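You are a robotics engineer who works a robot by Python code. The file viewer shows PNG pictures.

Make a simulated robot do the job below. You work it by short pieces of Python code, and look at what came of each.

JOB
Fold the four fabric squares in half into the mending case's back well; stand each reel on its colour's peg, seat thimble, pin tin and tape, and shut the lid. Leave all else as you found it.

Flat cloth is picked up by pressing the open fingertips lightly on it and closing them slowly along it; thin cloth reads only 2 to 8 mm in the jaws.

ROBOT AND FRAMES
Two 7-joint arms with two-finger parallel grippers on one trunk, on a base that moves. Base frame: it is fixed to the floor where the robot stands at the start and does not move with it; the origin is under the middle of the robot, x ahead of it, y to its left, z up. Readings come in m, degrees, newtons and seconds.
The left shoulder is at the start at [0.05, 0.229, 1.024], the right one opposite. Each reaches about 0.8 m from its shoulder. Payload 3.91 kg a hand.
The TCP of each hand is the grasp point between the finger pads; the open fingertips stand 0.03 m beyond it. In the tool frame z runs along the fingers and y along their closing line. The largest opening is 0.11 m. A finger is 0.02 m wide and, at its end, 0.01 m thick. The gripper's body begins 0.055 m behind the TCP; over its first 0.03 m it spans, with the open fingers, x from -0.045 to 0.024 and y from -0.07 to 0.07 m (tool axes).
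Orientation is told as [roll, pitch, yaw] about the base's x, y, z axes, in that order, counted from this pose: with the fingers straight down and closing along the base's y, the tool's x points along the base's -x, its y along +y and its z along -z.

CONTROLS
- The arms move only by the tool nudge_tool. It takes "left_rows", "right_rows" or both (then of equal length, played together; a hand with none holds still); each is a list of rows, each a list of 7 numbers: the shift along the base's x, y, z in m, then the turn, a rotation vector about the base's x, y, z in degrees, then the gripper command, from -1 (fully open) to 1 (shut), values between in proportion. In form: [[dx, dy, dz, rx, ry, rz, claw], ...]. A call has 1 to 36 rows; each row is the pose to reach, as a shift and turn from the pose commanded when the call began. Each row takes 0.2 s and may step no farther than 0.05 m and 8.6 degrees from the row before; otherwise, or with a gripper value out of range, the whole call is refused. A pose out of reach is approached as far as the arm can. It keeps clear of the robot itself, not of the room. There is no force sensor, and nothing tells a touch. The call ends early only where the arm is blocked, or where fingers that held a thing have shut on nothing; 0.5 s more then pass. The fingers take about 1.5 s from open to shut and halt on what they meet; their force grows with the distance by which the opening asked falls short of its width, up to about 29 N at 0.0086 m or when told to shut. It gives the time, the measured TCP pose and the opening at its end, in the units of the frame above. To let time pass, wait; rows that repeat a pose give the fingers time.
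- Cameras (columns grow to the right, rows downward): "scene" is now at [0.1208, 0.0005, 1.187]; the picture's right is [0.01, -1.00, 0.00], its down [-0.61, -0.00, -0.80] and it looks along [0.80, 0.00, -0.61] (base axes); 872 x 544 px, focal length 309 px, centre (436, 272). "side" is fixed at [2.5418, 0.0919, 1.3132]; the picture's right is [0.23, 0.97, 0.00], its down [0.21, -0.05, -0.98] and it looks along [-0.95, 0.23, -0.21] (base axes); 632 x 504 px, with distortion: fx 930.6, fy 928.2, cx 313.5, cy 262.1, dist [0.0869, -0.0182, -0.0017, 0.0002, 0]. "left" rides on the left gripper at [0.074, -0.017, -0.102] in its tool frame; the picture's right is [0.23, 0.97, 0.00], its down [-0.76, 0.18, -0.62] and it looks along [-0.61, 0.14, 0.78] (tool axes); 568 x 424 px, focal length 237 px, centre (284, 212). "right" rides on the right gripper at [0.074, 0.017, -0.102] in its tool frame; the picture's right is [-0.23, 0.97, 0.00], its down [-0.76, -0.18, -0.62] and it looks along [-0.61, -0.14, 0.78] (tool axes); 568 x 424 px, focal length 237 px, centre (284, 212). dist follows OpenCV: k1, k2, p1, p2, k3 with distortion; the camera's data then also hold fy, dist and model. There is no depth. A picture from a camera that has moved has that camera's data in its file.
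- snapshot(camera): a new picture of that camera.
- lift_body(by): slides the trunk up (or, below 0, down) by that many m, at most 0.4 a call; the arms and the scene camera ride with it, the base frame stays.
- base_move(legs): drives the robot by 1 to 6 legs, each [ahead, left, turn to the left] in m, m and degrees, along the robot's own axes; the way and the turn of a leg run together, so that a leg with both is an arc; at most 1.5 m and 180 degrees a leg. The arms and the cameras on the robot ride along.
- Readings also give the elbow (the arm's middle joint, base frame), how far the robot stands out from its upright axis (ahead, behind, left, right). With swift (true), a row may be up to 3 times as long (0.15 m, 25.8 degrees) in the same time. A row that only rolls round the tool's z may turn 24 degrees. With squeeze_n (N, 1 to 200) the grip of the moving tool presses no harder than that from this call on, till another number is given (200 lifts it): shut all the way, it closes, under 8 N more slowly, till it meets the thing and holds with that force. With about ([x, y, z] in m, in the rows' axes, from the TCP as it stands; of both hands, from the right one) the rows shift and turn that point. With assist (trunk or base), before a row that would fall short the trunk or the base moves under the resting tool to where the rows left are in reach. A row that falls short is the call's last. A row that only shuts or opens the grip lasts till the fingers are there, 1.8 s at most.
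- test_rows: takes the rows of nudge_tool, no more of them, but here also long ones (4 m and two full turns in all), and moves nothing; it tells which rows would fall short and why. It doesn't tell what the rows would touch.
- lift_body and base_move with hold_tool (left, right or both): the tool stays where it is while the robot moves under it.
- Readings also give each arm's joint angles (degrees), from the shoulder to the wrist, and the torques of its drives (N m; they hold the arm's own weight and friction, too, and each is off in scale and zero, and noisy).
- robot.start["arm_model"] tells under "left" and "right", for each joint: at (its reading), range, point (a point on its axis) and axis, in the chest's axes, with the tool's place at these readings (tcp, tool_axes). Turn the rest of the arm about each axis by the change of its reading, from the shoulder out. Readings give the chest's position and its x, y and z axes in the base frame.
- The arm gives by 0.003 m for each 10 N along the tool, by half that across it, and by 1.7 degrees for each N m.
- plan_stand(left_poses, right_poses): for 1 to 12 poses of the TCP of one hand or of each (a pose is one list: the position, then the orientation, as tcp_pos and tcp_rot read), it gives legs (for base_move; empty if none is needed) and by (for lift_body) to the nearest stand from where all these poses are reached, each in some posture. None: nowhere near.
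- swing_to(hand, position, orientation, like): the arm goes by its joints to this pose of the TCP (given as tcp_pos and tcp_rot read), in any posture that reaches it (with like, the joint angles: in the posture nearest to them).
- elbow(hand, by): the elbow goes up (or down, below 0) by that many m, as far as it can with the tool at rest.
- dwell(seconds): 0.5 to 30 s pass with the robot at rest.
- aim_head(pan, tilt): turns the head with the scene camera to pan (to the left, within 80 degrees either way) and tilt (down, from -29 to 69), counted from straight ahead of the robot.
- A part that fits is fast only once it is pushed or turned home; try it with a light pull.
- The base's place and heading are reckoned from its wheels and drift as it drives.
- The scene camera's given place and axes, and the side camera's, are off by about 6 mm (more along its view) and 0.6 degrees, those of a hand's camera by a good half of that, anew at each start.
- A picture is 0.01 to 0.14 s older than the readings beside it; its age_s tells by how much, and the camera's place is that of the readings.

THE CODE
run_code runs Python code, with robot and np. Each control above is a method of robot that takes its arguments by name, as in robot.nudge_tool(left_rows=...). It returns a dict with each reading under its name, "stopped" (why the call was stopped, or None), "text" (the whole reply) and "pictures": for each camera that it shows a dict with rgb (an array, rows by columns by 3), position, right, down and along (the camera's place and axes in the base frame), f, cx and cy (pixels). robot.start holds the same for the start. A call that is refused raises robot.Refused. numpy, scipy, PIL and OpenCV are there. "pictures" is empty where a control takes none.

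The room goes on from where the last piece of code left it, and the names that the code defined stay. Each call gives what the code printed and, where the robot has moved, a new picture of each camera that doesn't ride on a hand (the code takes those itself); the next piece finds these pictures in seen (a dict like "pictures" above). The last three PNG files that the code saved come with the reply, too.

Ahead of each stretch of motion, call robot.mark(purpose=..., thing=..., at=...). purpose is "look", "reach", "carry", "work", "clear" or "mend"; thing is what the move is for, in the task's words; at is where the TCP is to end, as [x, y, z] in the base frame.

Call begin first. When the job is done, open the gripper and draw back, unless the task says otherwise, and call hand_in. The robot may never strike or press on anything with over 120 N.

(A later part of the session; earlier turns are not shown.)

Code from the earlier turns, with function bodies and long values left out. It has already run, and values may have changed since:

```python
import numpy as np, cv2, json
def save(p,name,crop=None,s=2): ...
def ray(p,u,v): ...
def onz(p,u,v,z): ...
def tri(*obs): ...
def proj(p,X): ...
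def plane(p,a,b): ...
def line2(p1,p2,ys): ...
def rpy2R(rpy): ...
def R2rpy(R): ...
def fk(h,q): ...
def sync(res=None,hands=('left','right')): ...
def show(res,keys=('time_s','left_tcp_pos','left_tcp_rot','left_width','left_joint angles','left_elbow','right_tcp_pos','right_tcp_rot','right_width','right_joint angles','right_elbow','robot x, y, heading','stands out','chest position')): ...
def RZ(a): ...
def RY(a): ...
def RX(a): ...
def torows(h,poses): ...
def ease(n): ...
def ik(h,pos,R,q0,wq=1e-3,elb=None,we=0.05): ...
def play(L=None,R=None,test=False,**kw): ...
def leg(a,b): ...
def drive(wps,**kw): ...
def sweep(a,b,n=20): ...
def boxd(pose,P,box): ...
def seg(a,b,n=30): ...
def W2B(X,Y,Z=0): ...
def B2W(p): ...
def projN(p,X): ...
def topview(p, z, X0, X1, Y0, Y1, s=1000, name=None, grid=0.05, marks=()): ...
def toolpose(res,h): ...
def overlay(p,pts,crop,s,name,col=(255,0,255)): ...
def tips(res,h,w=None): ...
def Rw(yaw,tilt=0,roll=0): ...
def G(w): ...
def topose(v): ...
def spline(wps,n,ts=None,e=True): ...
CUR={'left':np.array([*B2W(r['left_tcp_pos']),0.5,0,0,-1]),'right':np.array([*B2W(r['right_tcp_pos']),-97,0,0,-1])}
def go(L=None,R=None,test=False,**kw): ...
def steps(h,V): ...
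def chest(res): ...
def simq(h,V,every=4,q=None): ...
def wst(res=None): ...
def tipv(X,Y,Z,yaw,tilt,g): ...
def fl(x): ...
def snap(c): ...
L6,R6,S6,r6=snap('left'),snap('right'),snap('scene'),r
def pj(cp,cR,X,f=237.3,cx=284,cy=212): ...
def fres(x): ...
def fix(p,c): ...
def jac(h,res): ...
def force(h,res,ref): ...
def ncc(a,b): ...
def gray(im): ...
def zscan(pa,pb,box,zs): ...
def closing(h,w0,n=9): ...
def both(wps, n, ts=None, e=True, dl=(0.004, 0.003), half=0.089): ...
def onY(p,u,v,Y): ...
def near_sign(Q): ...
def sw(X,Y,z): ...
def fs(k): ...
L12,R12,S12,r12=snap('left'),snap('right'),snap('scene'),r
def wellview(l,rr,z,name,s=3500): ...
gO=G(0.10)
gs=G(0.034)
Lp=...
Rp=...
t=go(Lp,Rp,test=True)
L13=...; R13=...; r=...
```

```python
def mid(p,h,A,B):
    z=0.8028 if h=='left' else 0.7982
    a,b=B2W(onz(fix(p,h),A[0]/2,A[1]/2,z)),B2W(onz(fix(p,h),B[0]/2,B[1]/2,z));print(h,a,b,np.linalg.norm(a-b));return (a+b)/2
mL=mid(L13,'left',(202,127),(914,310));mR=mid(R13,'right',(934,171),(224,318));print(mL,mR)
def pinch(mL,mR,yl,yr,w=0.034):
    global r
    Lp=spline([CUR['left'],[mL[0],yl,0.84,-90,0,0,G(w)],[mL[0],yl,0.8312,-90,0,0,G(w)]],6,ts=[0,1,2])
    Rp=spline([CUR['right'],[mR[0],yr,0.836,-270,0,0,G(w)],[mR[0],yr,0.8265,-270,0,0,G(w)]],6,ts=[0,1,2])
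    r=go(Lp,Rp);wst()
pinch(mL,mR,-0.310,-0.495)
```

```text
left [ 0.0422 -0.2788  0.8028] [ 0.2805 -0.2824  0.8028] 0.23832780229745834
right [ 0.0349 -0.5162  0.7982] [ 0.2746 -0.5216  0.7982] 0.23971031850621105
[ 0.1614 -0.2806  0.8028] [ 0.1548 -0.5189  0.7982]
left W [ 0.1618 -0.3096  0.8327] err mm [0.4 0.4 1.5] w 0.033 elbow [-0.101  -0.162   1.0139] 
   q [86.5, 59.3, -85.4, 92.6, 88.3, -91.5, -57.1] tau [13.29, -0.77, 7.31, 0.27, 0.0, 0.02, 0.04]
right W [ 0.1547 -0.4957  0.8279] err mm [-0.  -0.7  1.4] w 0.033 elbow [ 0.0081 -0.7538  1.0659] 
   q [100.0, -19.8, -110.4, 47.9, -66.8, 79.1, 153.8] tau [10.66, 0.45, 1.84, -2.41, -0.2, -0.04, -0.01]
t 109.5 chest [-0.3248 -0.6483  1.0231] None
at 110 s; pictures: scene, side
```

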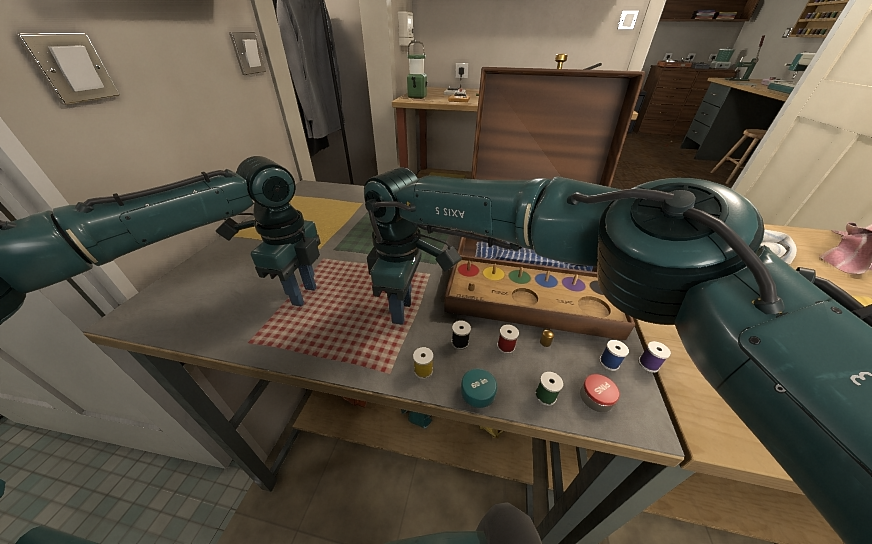

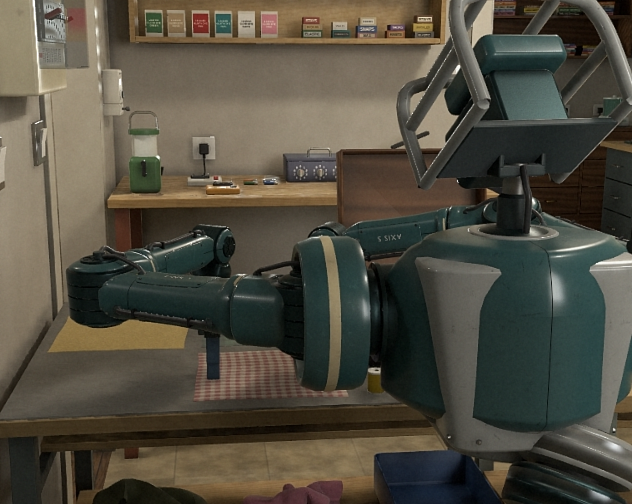

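```python
robot.mark(purpose='work',thing='red fabric square (pinch its middle line)',at=fl(W2B(*CUR['left'][:3])))
r=go(closing('left',0.033,4),closing('right',0.033,4));wst()
overlay(snap('left'),[],(90,60,470,280),3.4,'a.png');overlay(snap('right'),[],(90,60,470,280),3.4,'b.png');overlay(snap('scene'),[],(240,250,450,380),6,'c.png')
```

```text
left W [ 0.1618 -0.31    0.8327] err mm [0.4 0.  1.5] w 0.0018 elbow [-0.0997 -0.1628  1.0139] 
   q [86.5, 59.2, -85.3, 92.6, 88.3, -91.7, -56.9] tau [13.25, -1.17, 6.93, -0.1, -0.12, -0.05, 0.05]
right W [ 0.1549 -0.4958  0.8279] err mm [ 0.1 -0.8  1.4] w 0.002 elbow [ 0.008 -0.753  1.066] 
   q [100.0, -19.9, -110.4, 47.8, -66.8, 79.3, 153.8] tau [10.5, 0.9, 1.87, -2.04, -0.1, 0.09, 0.03]
t 112.1 chest [-0.3247 -0.6482  1.023 ] None
at 112 s; pictures: scene, side, a.png, b.png, c.png
```

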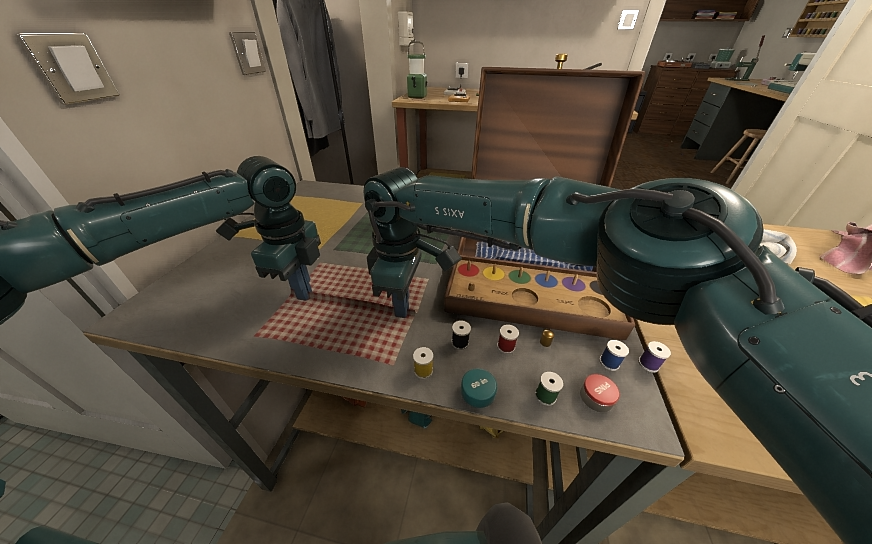

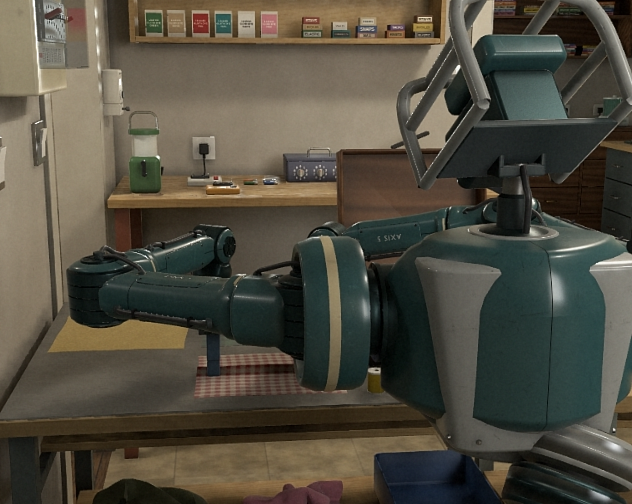

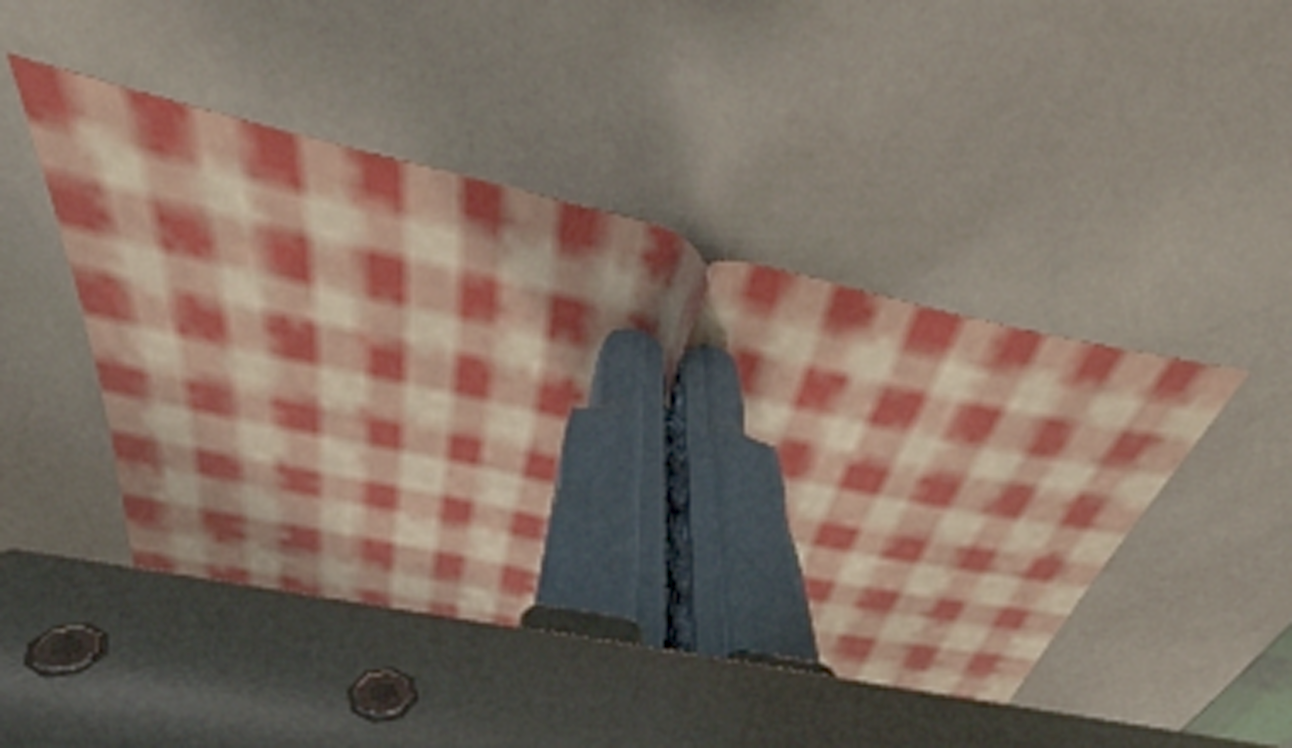

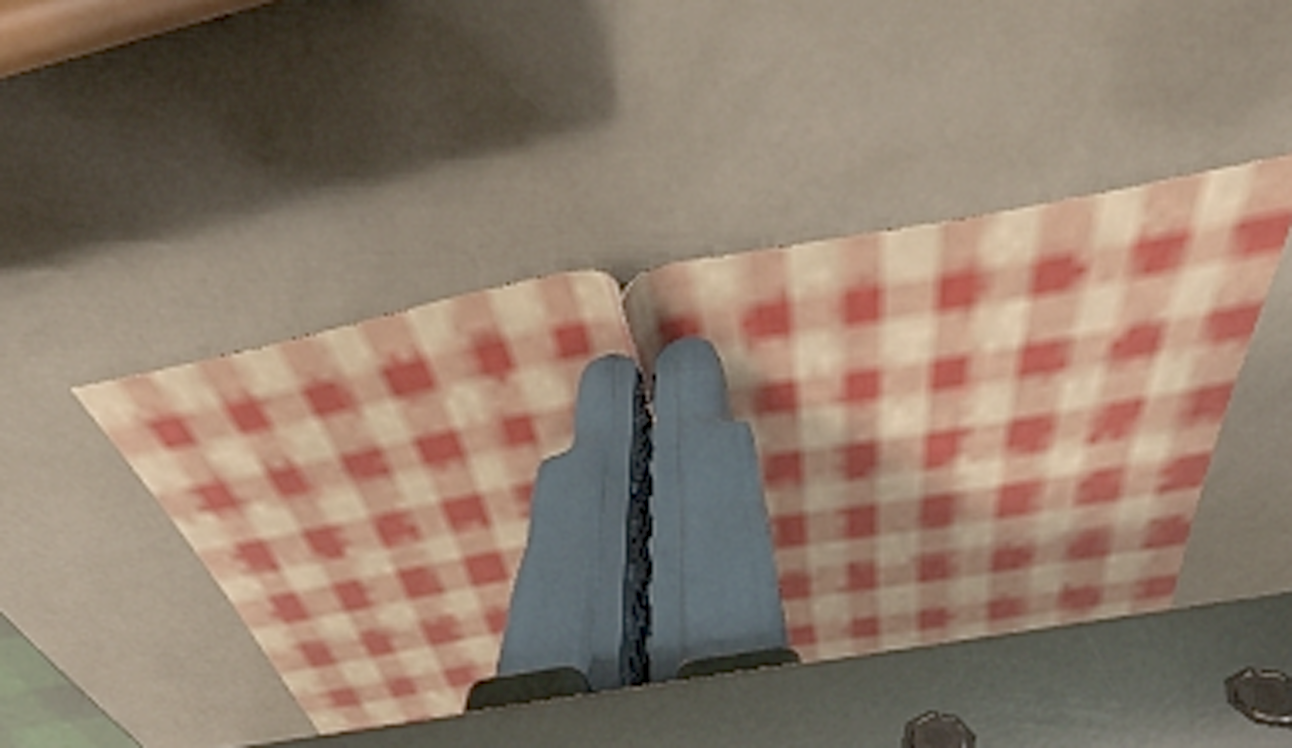

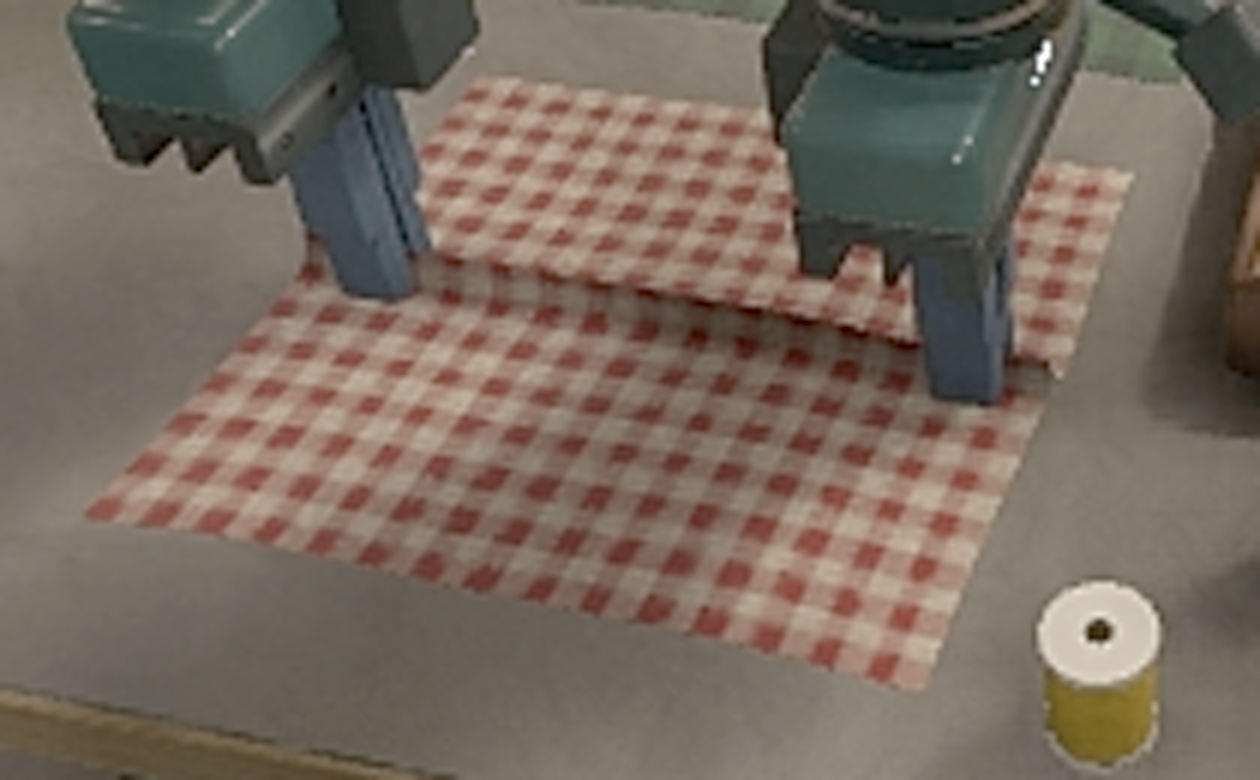

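```python
Yw=-0.721;HF=0.092
def carry(y0,x0,zend=0.935):
    return both([(x0,y0-0.003,0.905,0,1),(0.21,-0.50,0.98,8,1),(0.33,-0.68,0.985,28,1),(0.41,Yw,0.96,39,1),(0.432,Yw,zend,43,1)],29,ts=[0,6,11,18,22.5,26],dl=(0.003,0.003),half=HF)
Lp,Rp=carry(-0.4025,0.156)
print(steps('left',Lp),steps('right',Rp));t=go(Lp,Rp,test=True)
if 'every row' in t['text']:
    robot.mark(purpose='carry',thing='red fabric square',at=fl(W2B(*Lp[-1][:3])))
    r=go(Lp,Rp);wst()
    L14,R14,S14=snap('left'),snap('right'),snap('scene')
    overlay(L14,[],(110,40,400,265),4.5,'a.png');overlay(R14,[],(170,40,460,265),4.5,'b.png');overlay(S14,[],(450,160,620,280),8,'c.png')
```

```text
(np.float64(0.0382), np.float64(3.49)) (np.float64(0.0382), np.float64(3.49))
every row is in reach
left W [ 0.4148 -0.6284  0.9596] err mm [ 0.3  0.6 -0.3] w 0.002 elbow [ 0.0275 -0.4779  1.0611] 
   q [96.5, -7.3, -85.6, 26.8, 64.3, -62.1, -51.0] tau [23.3, -0.68, 3.78, -0.38, -0.65, 0.5, 0.04]
right W [ 0.4112 -0.8134  0.9568] err mm [-0.3 -0.4 -0.1] w 0.002 elbow [ 0.0153 -0.9525  1.1079] 
   q [107.6, 17.6, -114.1, 52.9, -92.3, 50.5, 131.6] tau [14.34, -0.26, 2.88, -3.43, -0.57, -0.56, 0.03]
t 118.4 chest [-0.3246 -0.6484  1.0245] None
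at 118 s; pictures: scene, side, a.png, b.png, c.png
```

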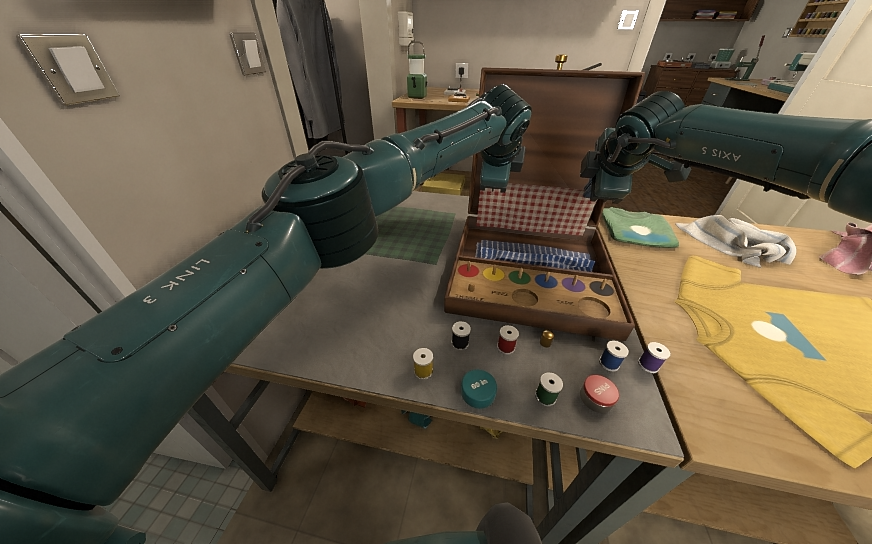

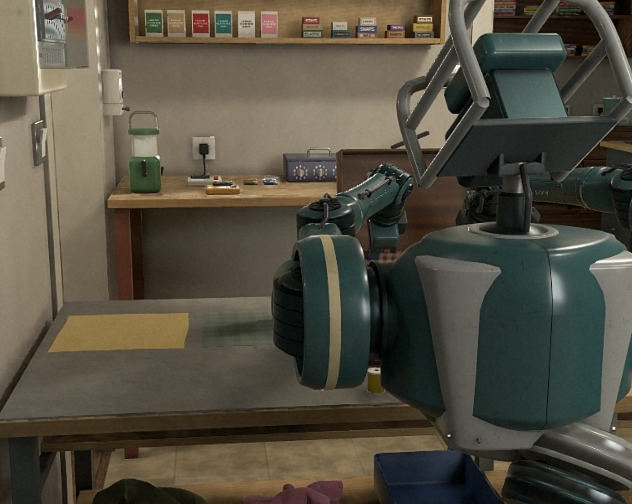

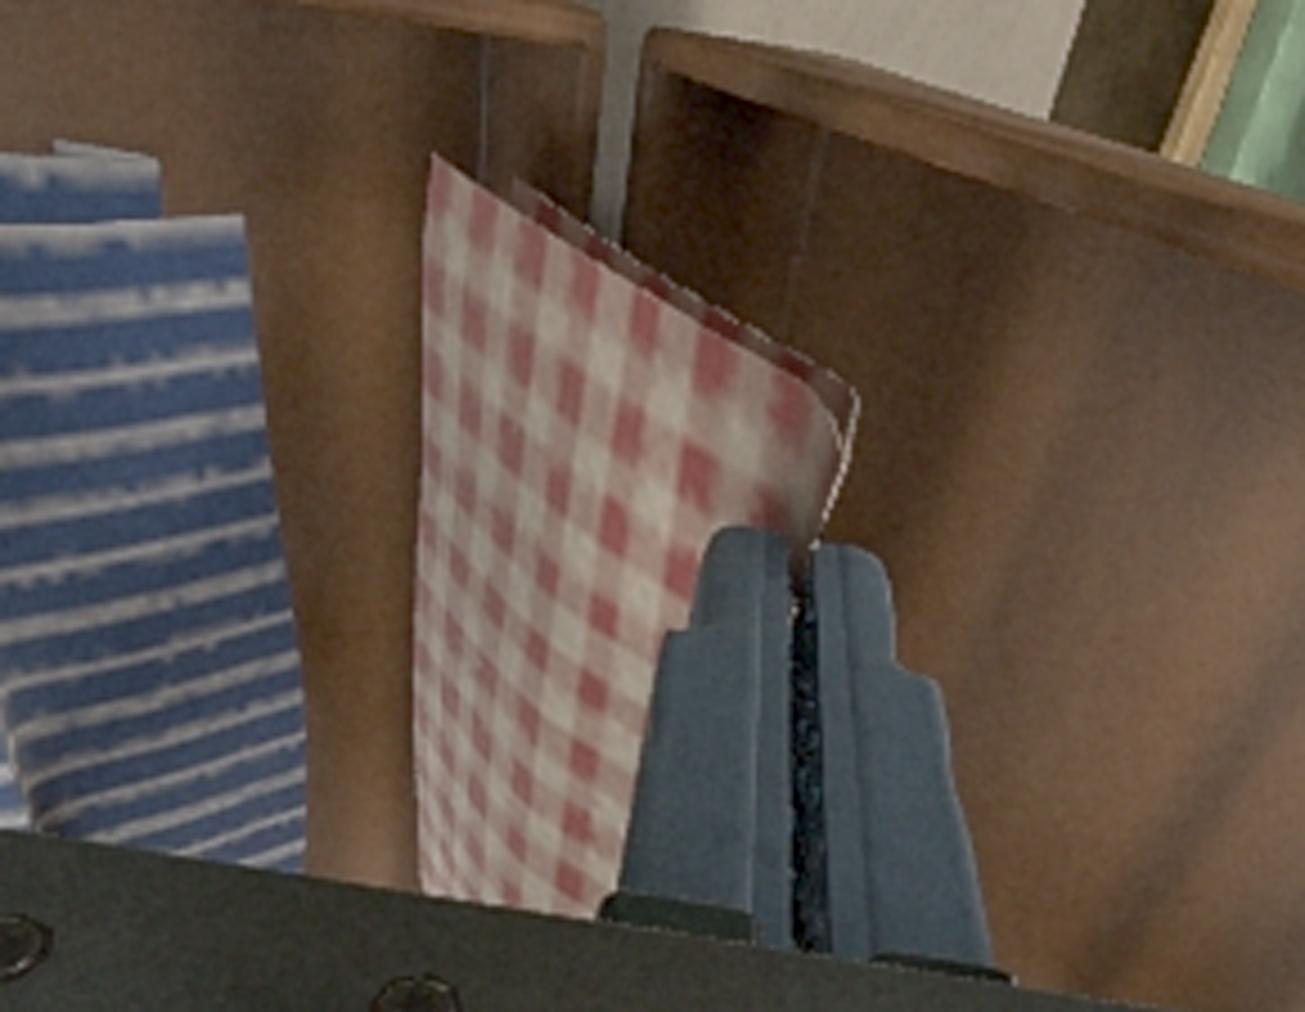

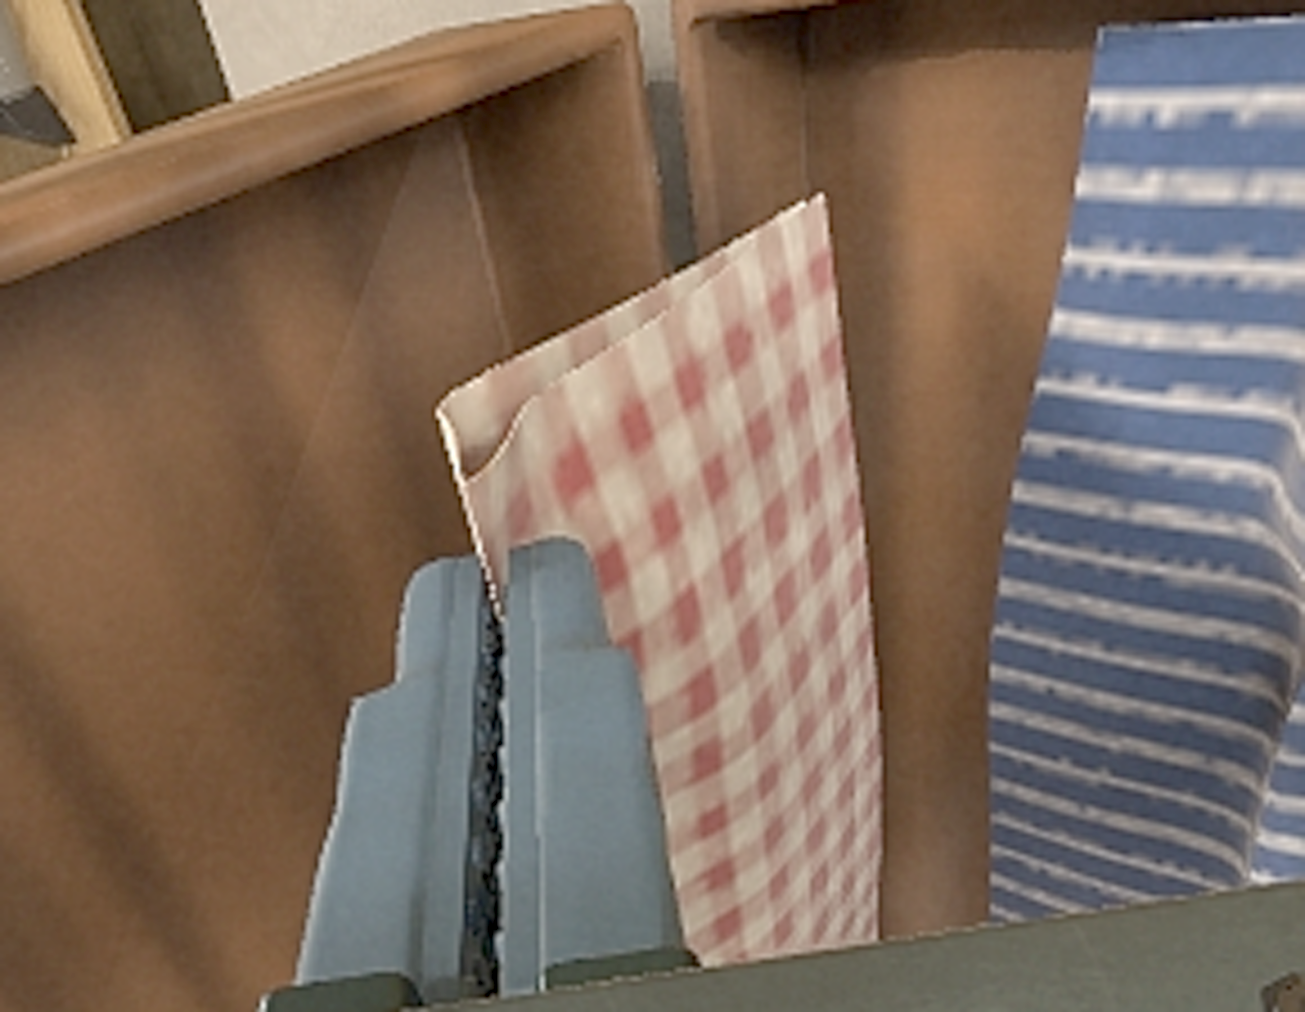

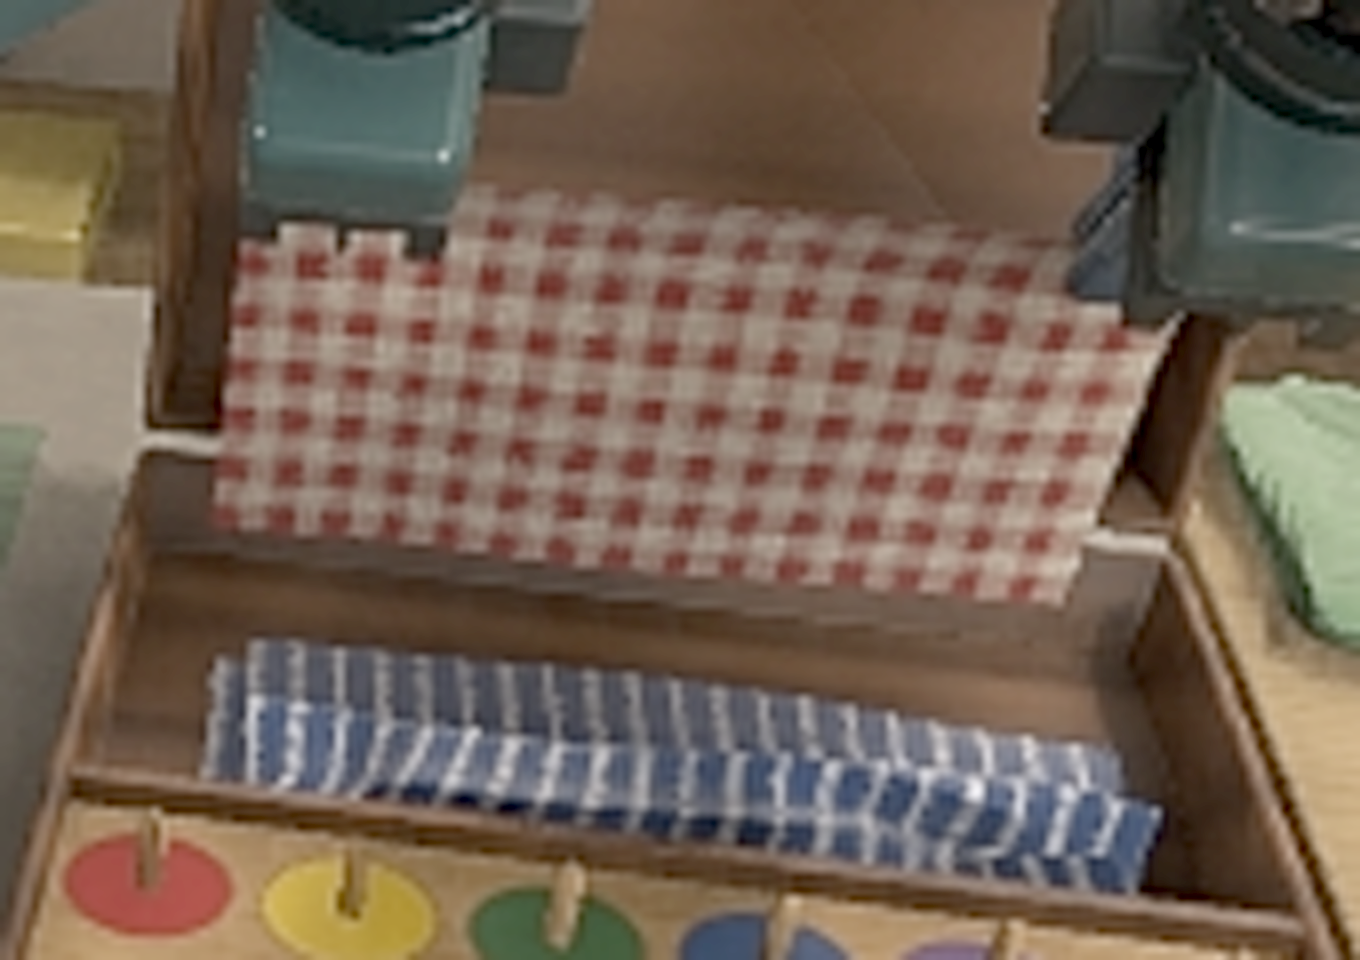

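```python
l,rr,ss=fix(L14,'left'),fix(R14,'right'),fix(S14,'scene')
X,e=tri((l,110+432/4.5,40+152/4.5),(ss,450+212/8,160+528/8));print(B2W(X),e)
X,e=tri((rr,170+823/4.5,40+193/4.5),(ss,450+1062/8,160+603/8));print(B2W(X),e)
l2,r2=fix(L12,'left'),fix(R12,'right')
X,e=tri((l2,180+615/5,40+378/5),(ss,450+250/8,160+697/8));print('hump L',B2W(X),e)
X,e=tri((l2,180+830/5,40+370/5),(l,110+245/4.5,40+215/4.5));print('top hem L',B2W(X),e)
X,e=tri((r2,130+428/5,40+236/5),(rr,170+1100/4.5,40+28/4.5));print('top hem R',B2W(X),e)
```

```text
[ 0.4373 -0.5991  0.831 ] [0.0022, 0.0022]
[ 0.4465 -0.8359  0.8285] [0.0006, 0.0006]
hump L [ 0.3589 -0.6175  0.8255] [0.0022, 0.0022]
top hem L [ 0.4141 -0.6179  0.8095] [0.0008, 0.0008]
top hem R [ 0.4093 -0.8526  0.8056] [0.0004, 0.0004]
at 118 s; pictures: none, as the robot has not moved
```

```python
def lay(zf,zend,xend=0.331):
    # zf: height of what the hem lands on
    d=zf-0.804
    return both([(0.429,Yw,0.909+d,42,1),(0.40,Yw,0.899+d,35,1),(0.372,Yw,0.879+d,28,1),(0.347,Yw,0.5*(0.849+d+zend+0.025),23,1),(xend,Yw,zend,20,1)],20,ts=[0,4,8,12,16,20],e=False,dl=(0.001,0.003),half=HF)
Lp,Rp=lay(0.804,0.824)
print(steps('left',Lp),steps('right',Rp));t=go(Lp,Rp,test=True)
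if 'every row' in t['text']:
    robot.mark(purpose='work',thing='red fabric square (lay it folded in the well)',at=fl(W2B(*Lp[-1][:3])))
    r=go(Lp,Rp);wst()
    overlay(snap('left'),[],(180,90,450,265),5,'a.png');overlay(snap('right'),[],(110,90,380,265),5,'b.png');overlay(snap('scene'),[],(460,215,610,280),9,'c.png')
```

```text
(np.float64(0.0096), np.float64(2.16)) (np.float64(0.0096), np.float64(2.16))
every row is in reach
left W [ 0.3218 -0.628   0.8551] err mm [ 0.1  1.  -0.1] w 0.0018 elbow [ 0.0358 -0.4258  1.0231] 
   q [89.5, 2.4, -86.6, 48.9, 72.9, -78.5, -42.4] tau [21.96, -1.5, 6.58, 0.02, -0.34, 0.13, 0.01]
right W [ 0.3207 -0.8136  0.8524] err mm [-0.1 -0.6  0.2] w 0.002 elbow [ 0.0119 -0.9795  1.088 ] 
   q [104.4, 22.7, -115.9, 65.9, -83.1, 62.4, 132.8] tau [13.47, -1.37, 3.31, -3.34, -0.37, -0.08, 0.04]
t 123.1 chest [-0.3246 -0.6483  1.0241] None
at 123 s; pictures: scene, side, a.png, b.png, c.png
```

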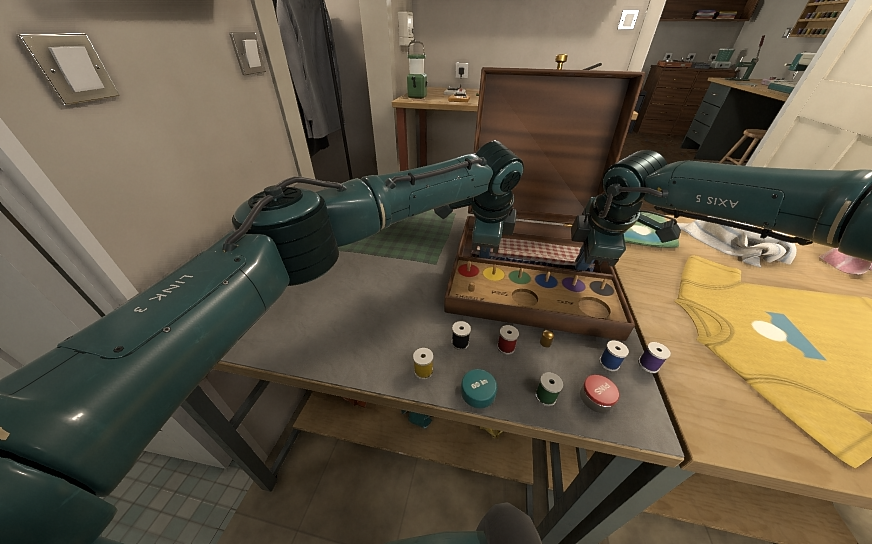

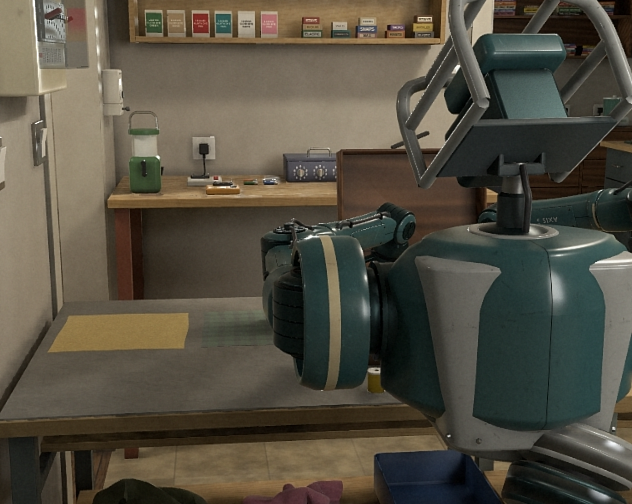

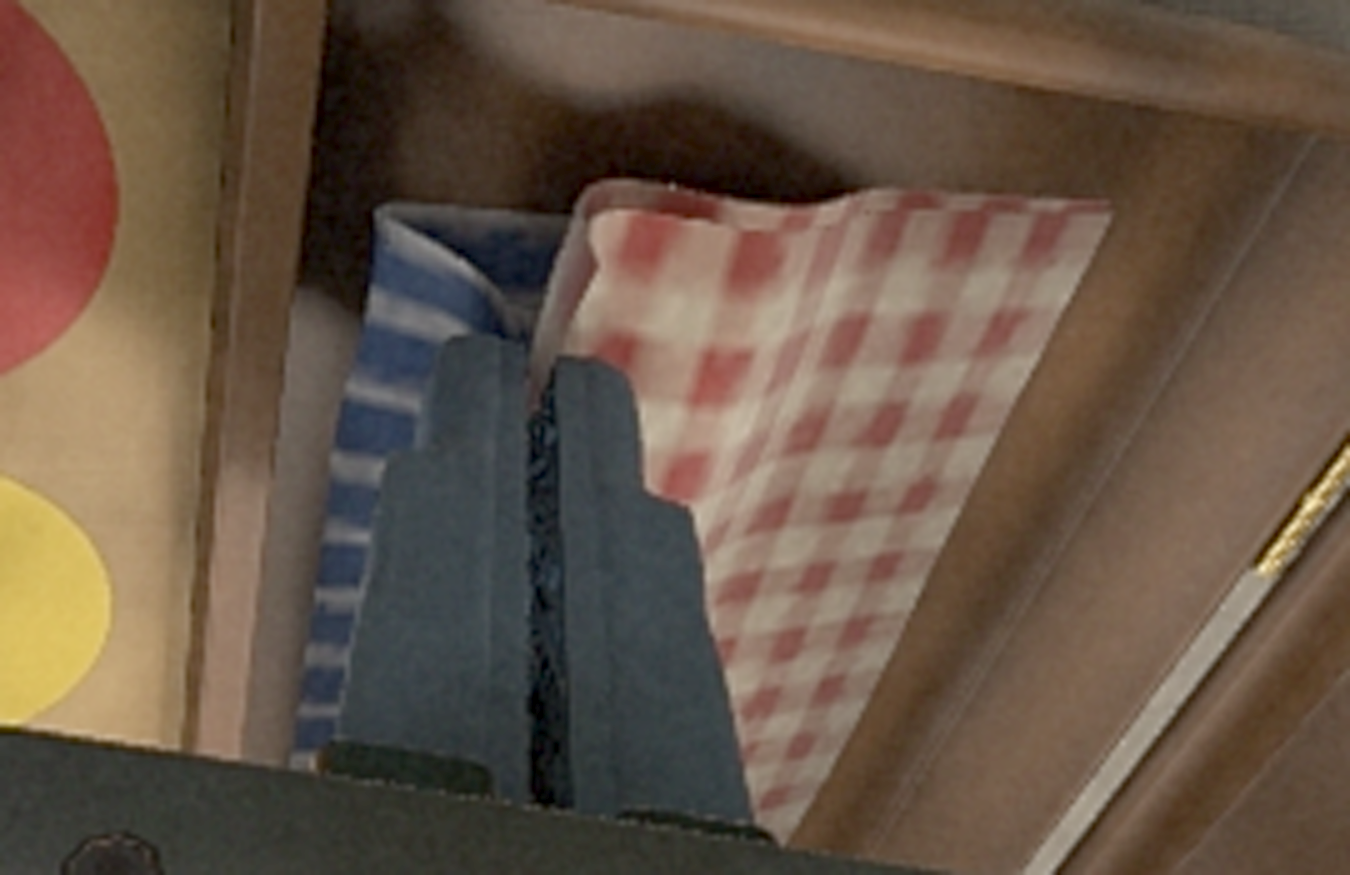

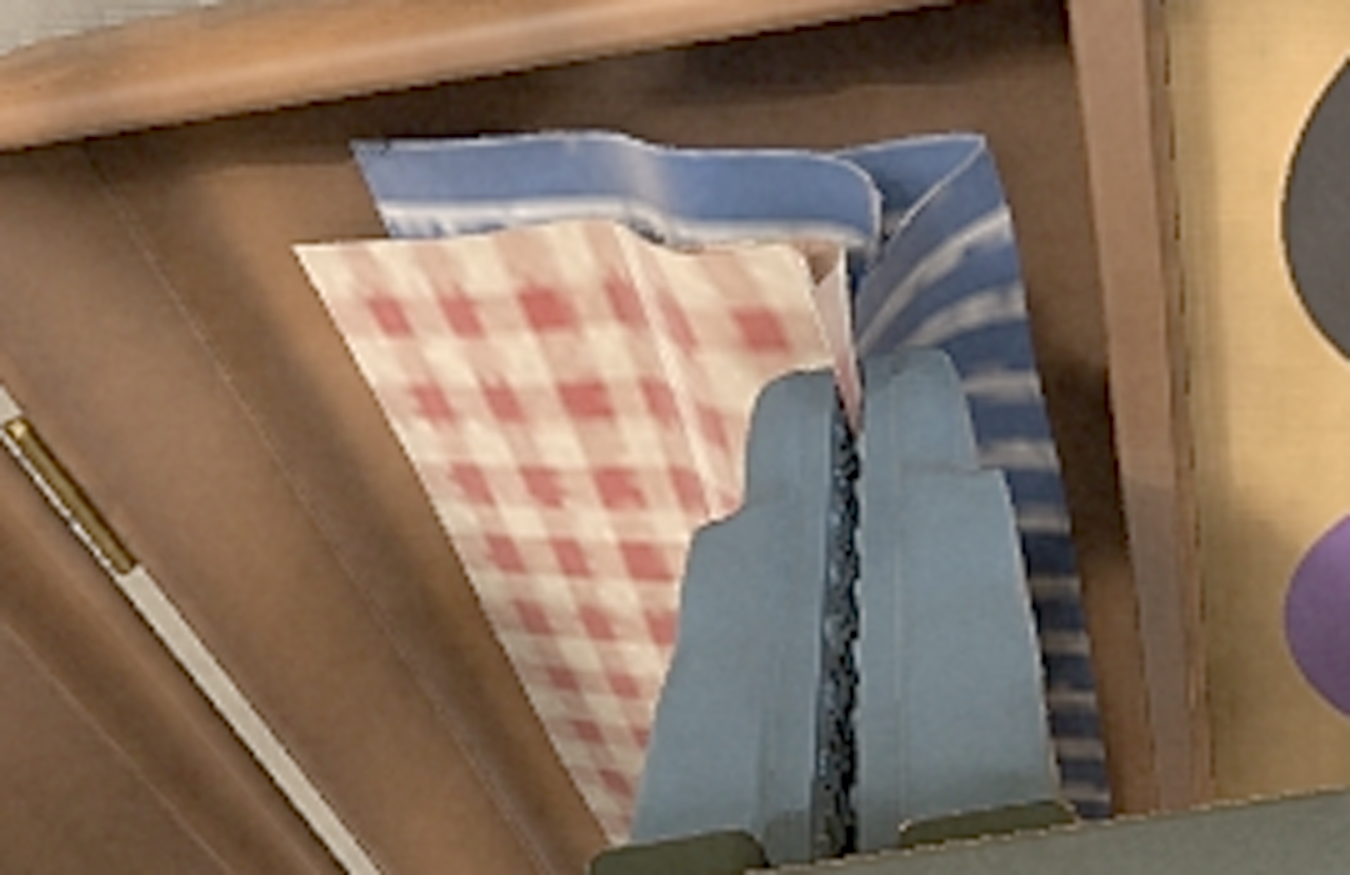

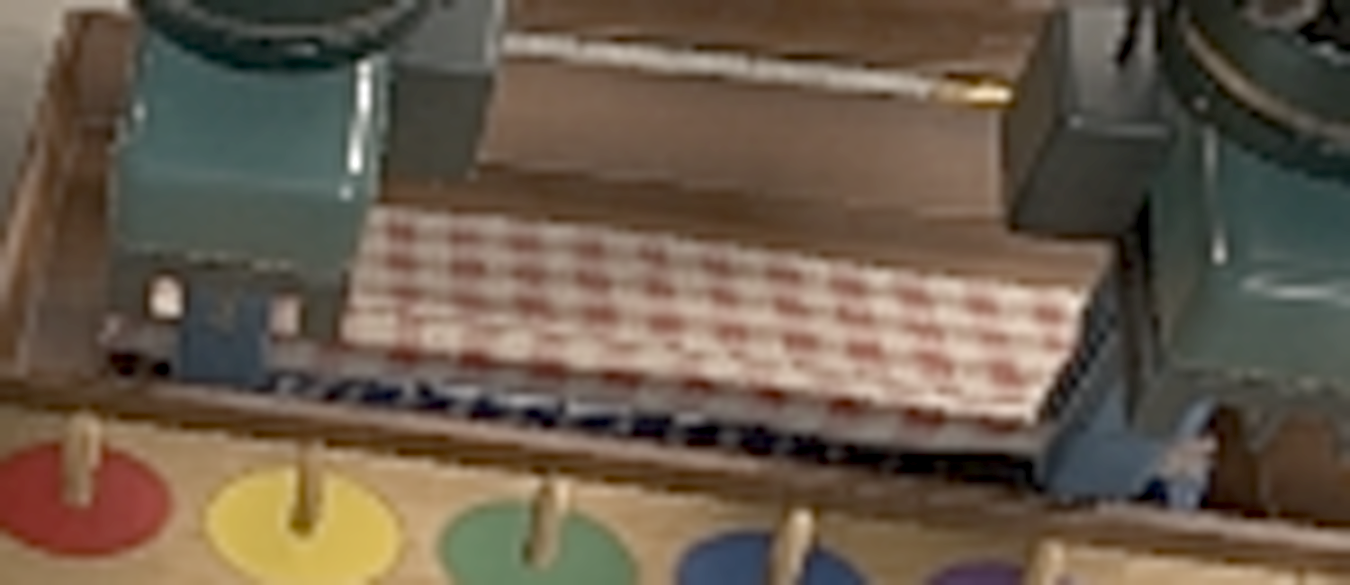

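```python
def release(zend,xend=0.331):
    L1,R1=both([(xend+0.004,Yw,zend+0.001,20,G(0.016))],1,dl=(0.001,0.003),half=HF)
    L1=L1+[L1[-1].copy()];R1=R1+[R1[-1].copy()]
    sv=dict(CUR);CUR['left'],CUR['right']=L1[-1],R1[-1]
    L2,R2=both([(xend-0.007,Yw,zend+0.028,20,G(0.016)),(xend-0.015,Yw,0.905,18,G(0.034))],6,dl=(0.001,0.003),half=HF)
    CUR.update(sv);return L1+L2,R1+R2
Lp,Rp=release(0.824)
robot.mark(purpose='clear',thing='red fabric square',at=fl(W2B(*Lp[-1][:3])))
r=go(Lp,Rp);wst()
L15,R15,S15=snap('left'),snap('right'),snap('scene')
wellview(L15,R15,0.812,'a.png');overlay(L15,[],(180,40,430,265),5,'b.png');overlay(R15,[],(130,40,380,265),5,'c.png')
```

```text
left W [ 0.3076 -0.6293  0.9366] err mm [-0.2 -0.3  0.1] w 0.0341 elbow [ 0.033  -0.426   1.0659] 
   q [97.4, 2.2, -83.8, 48.8, 78.3, -87.3, -43.8] tau [22.62, -0.02, 6.39, 0.03, -0.35, 0.21, 0.01]
right W [ 0.3066 -0.8131  0.9342] err mm [-0.1 -0.1  0.7] w 0.0341 elbow [-0.0005 -0.9838  1.1239] 
   q [111.8, 23.5, -112.3, 66.1, -78.4, 72.5, 130.4] tau [12.51, -1.95, 3.83, -3.24, -0.27, -0.17, -0.09]
t 125.2 chest [-0.3246 -0.648   1.0233] None
at 125 s; pictures: scene, side, a.png, b.png, c.png
```

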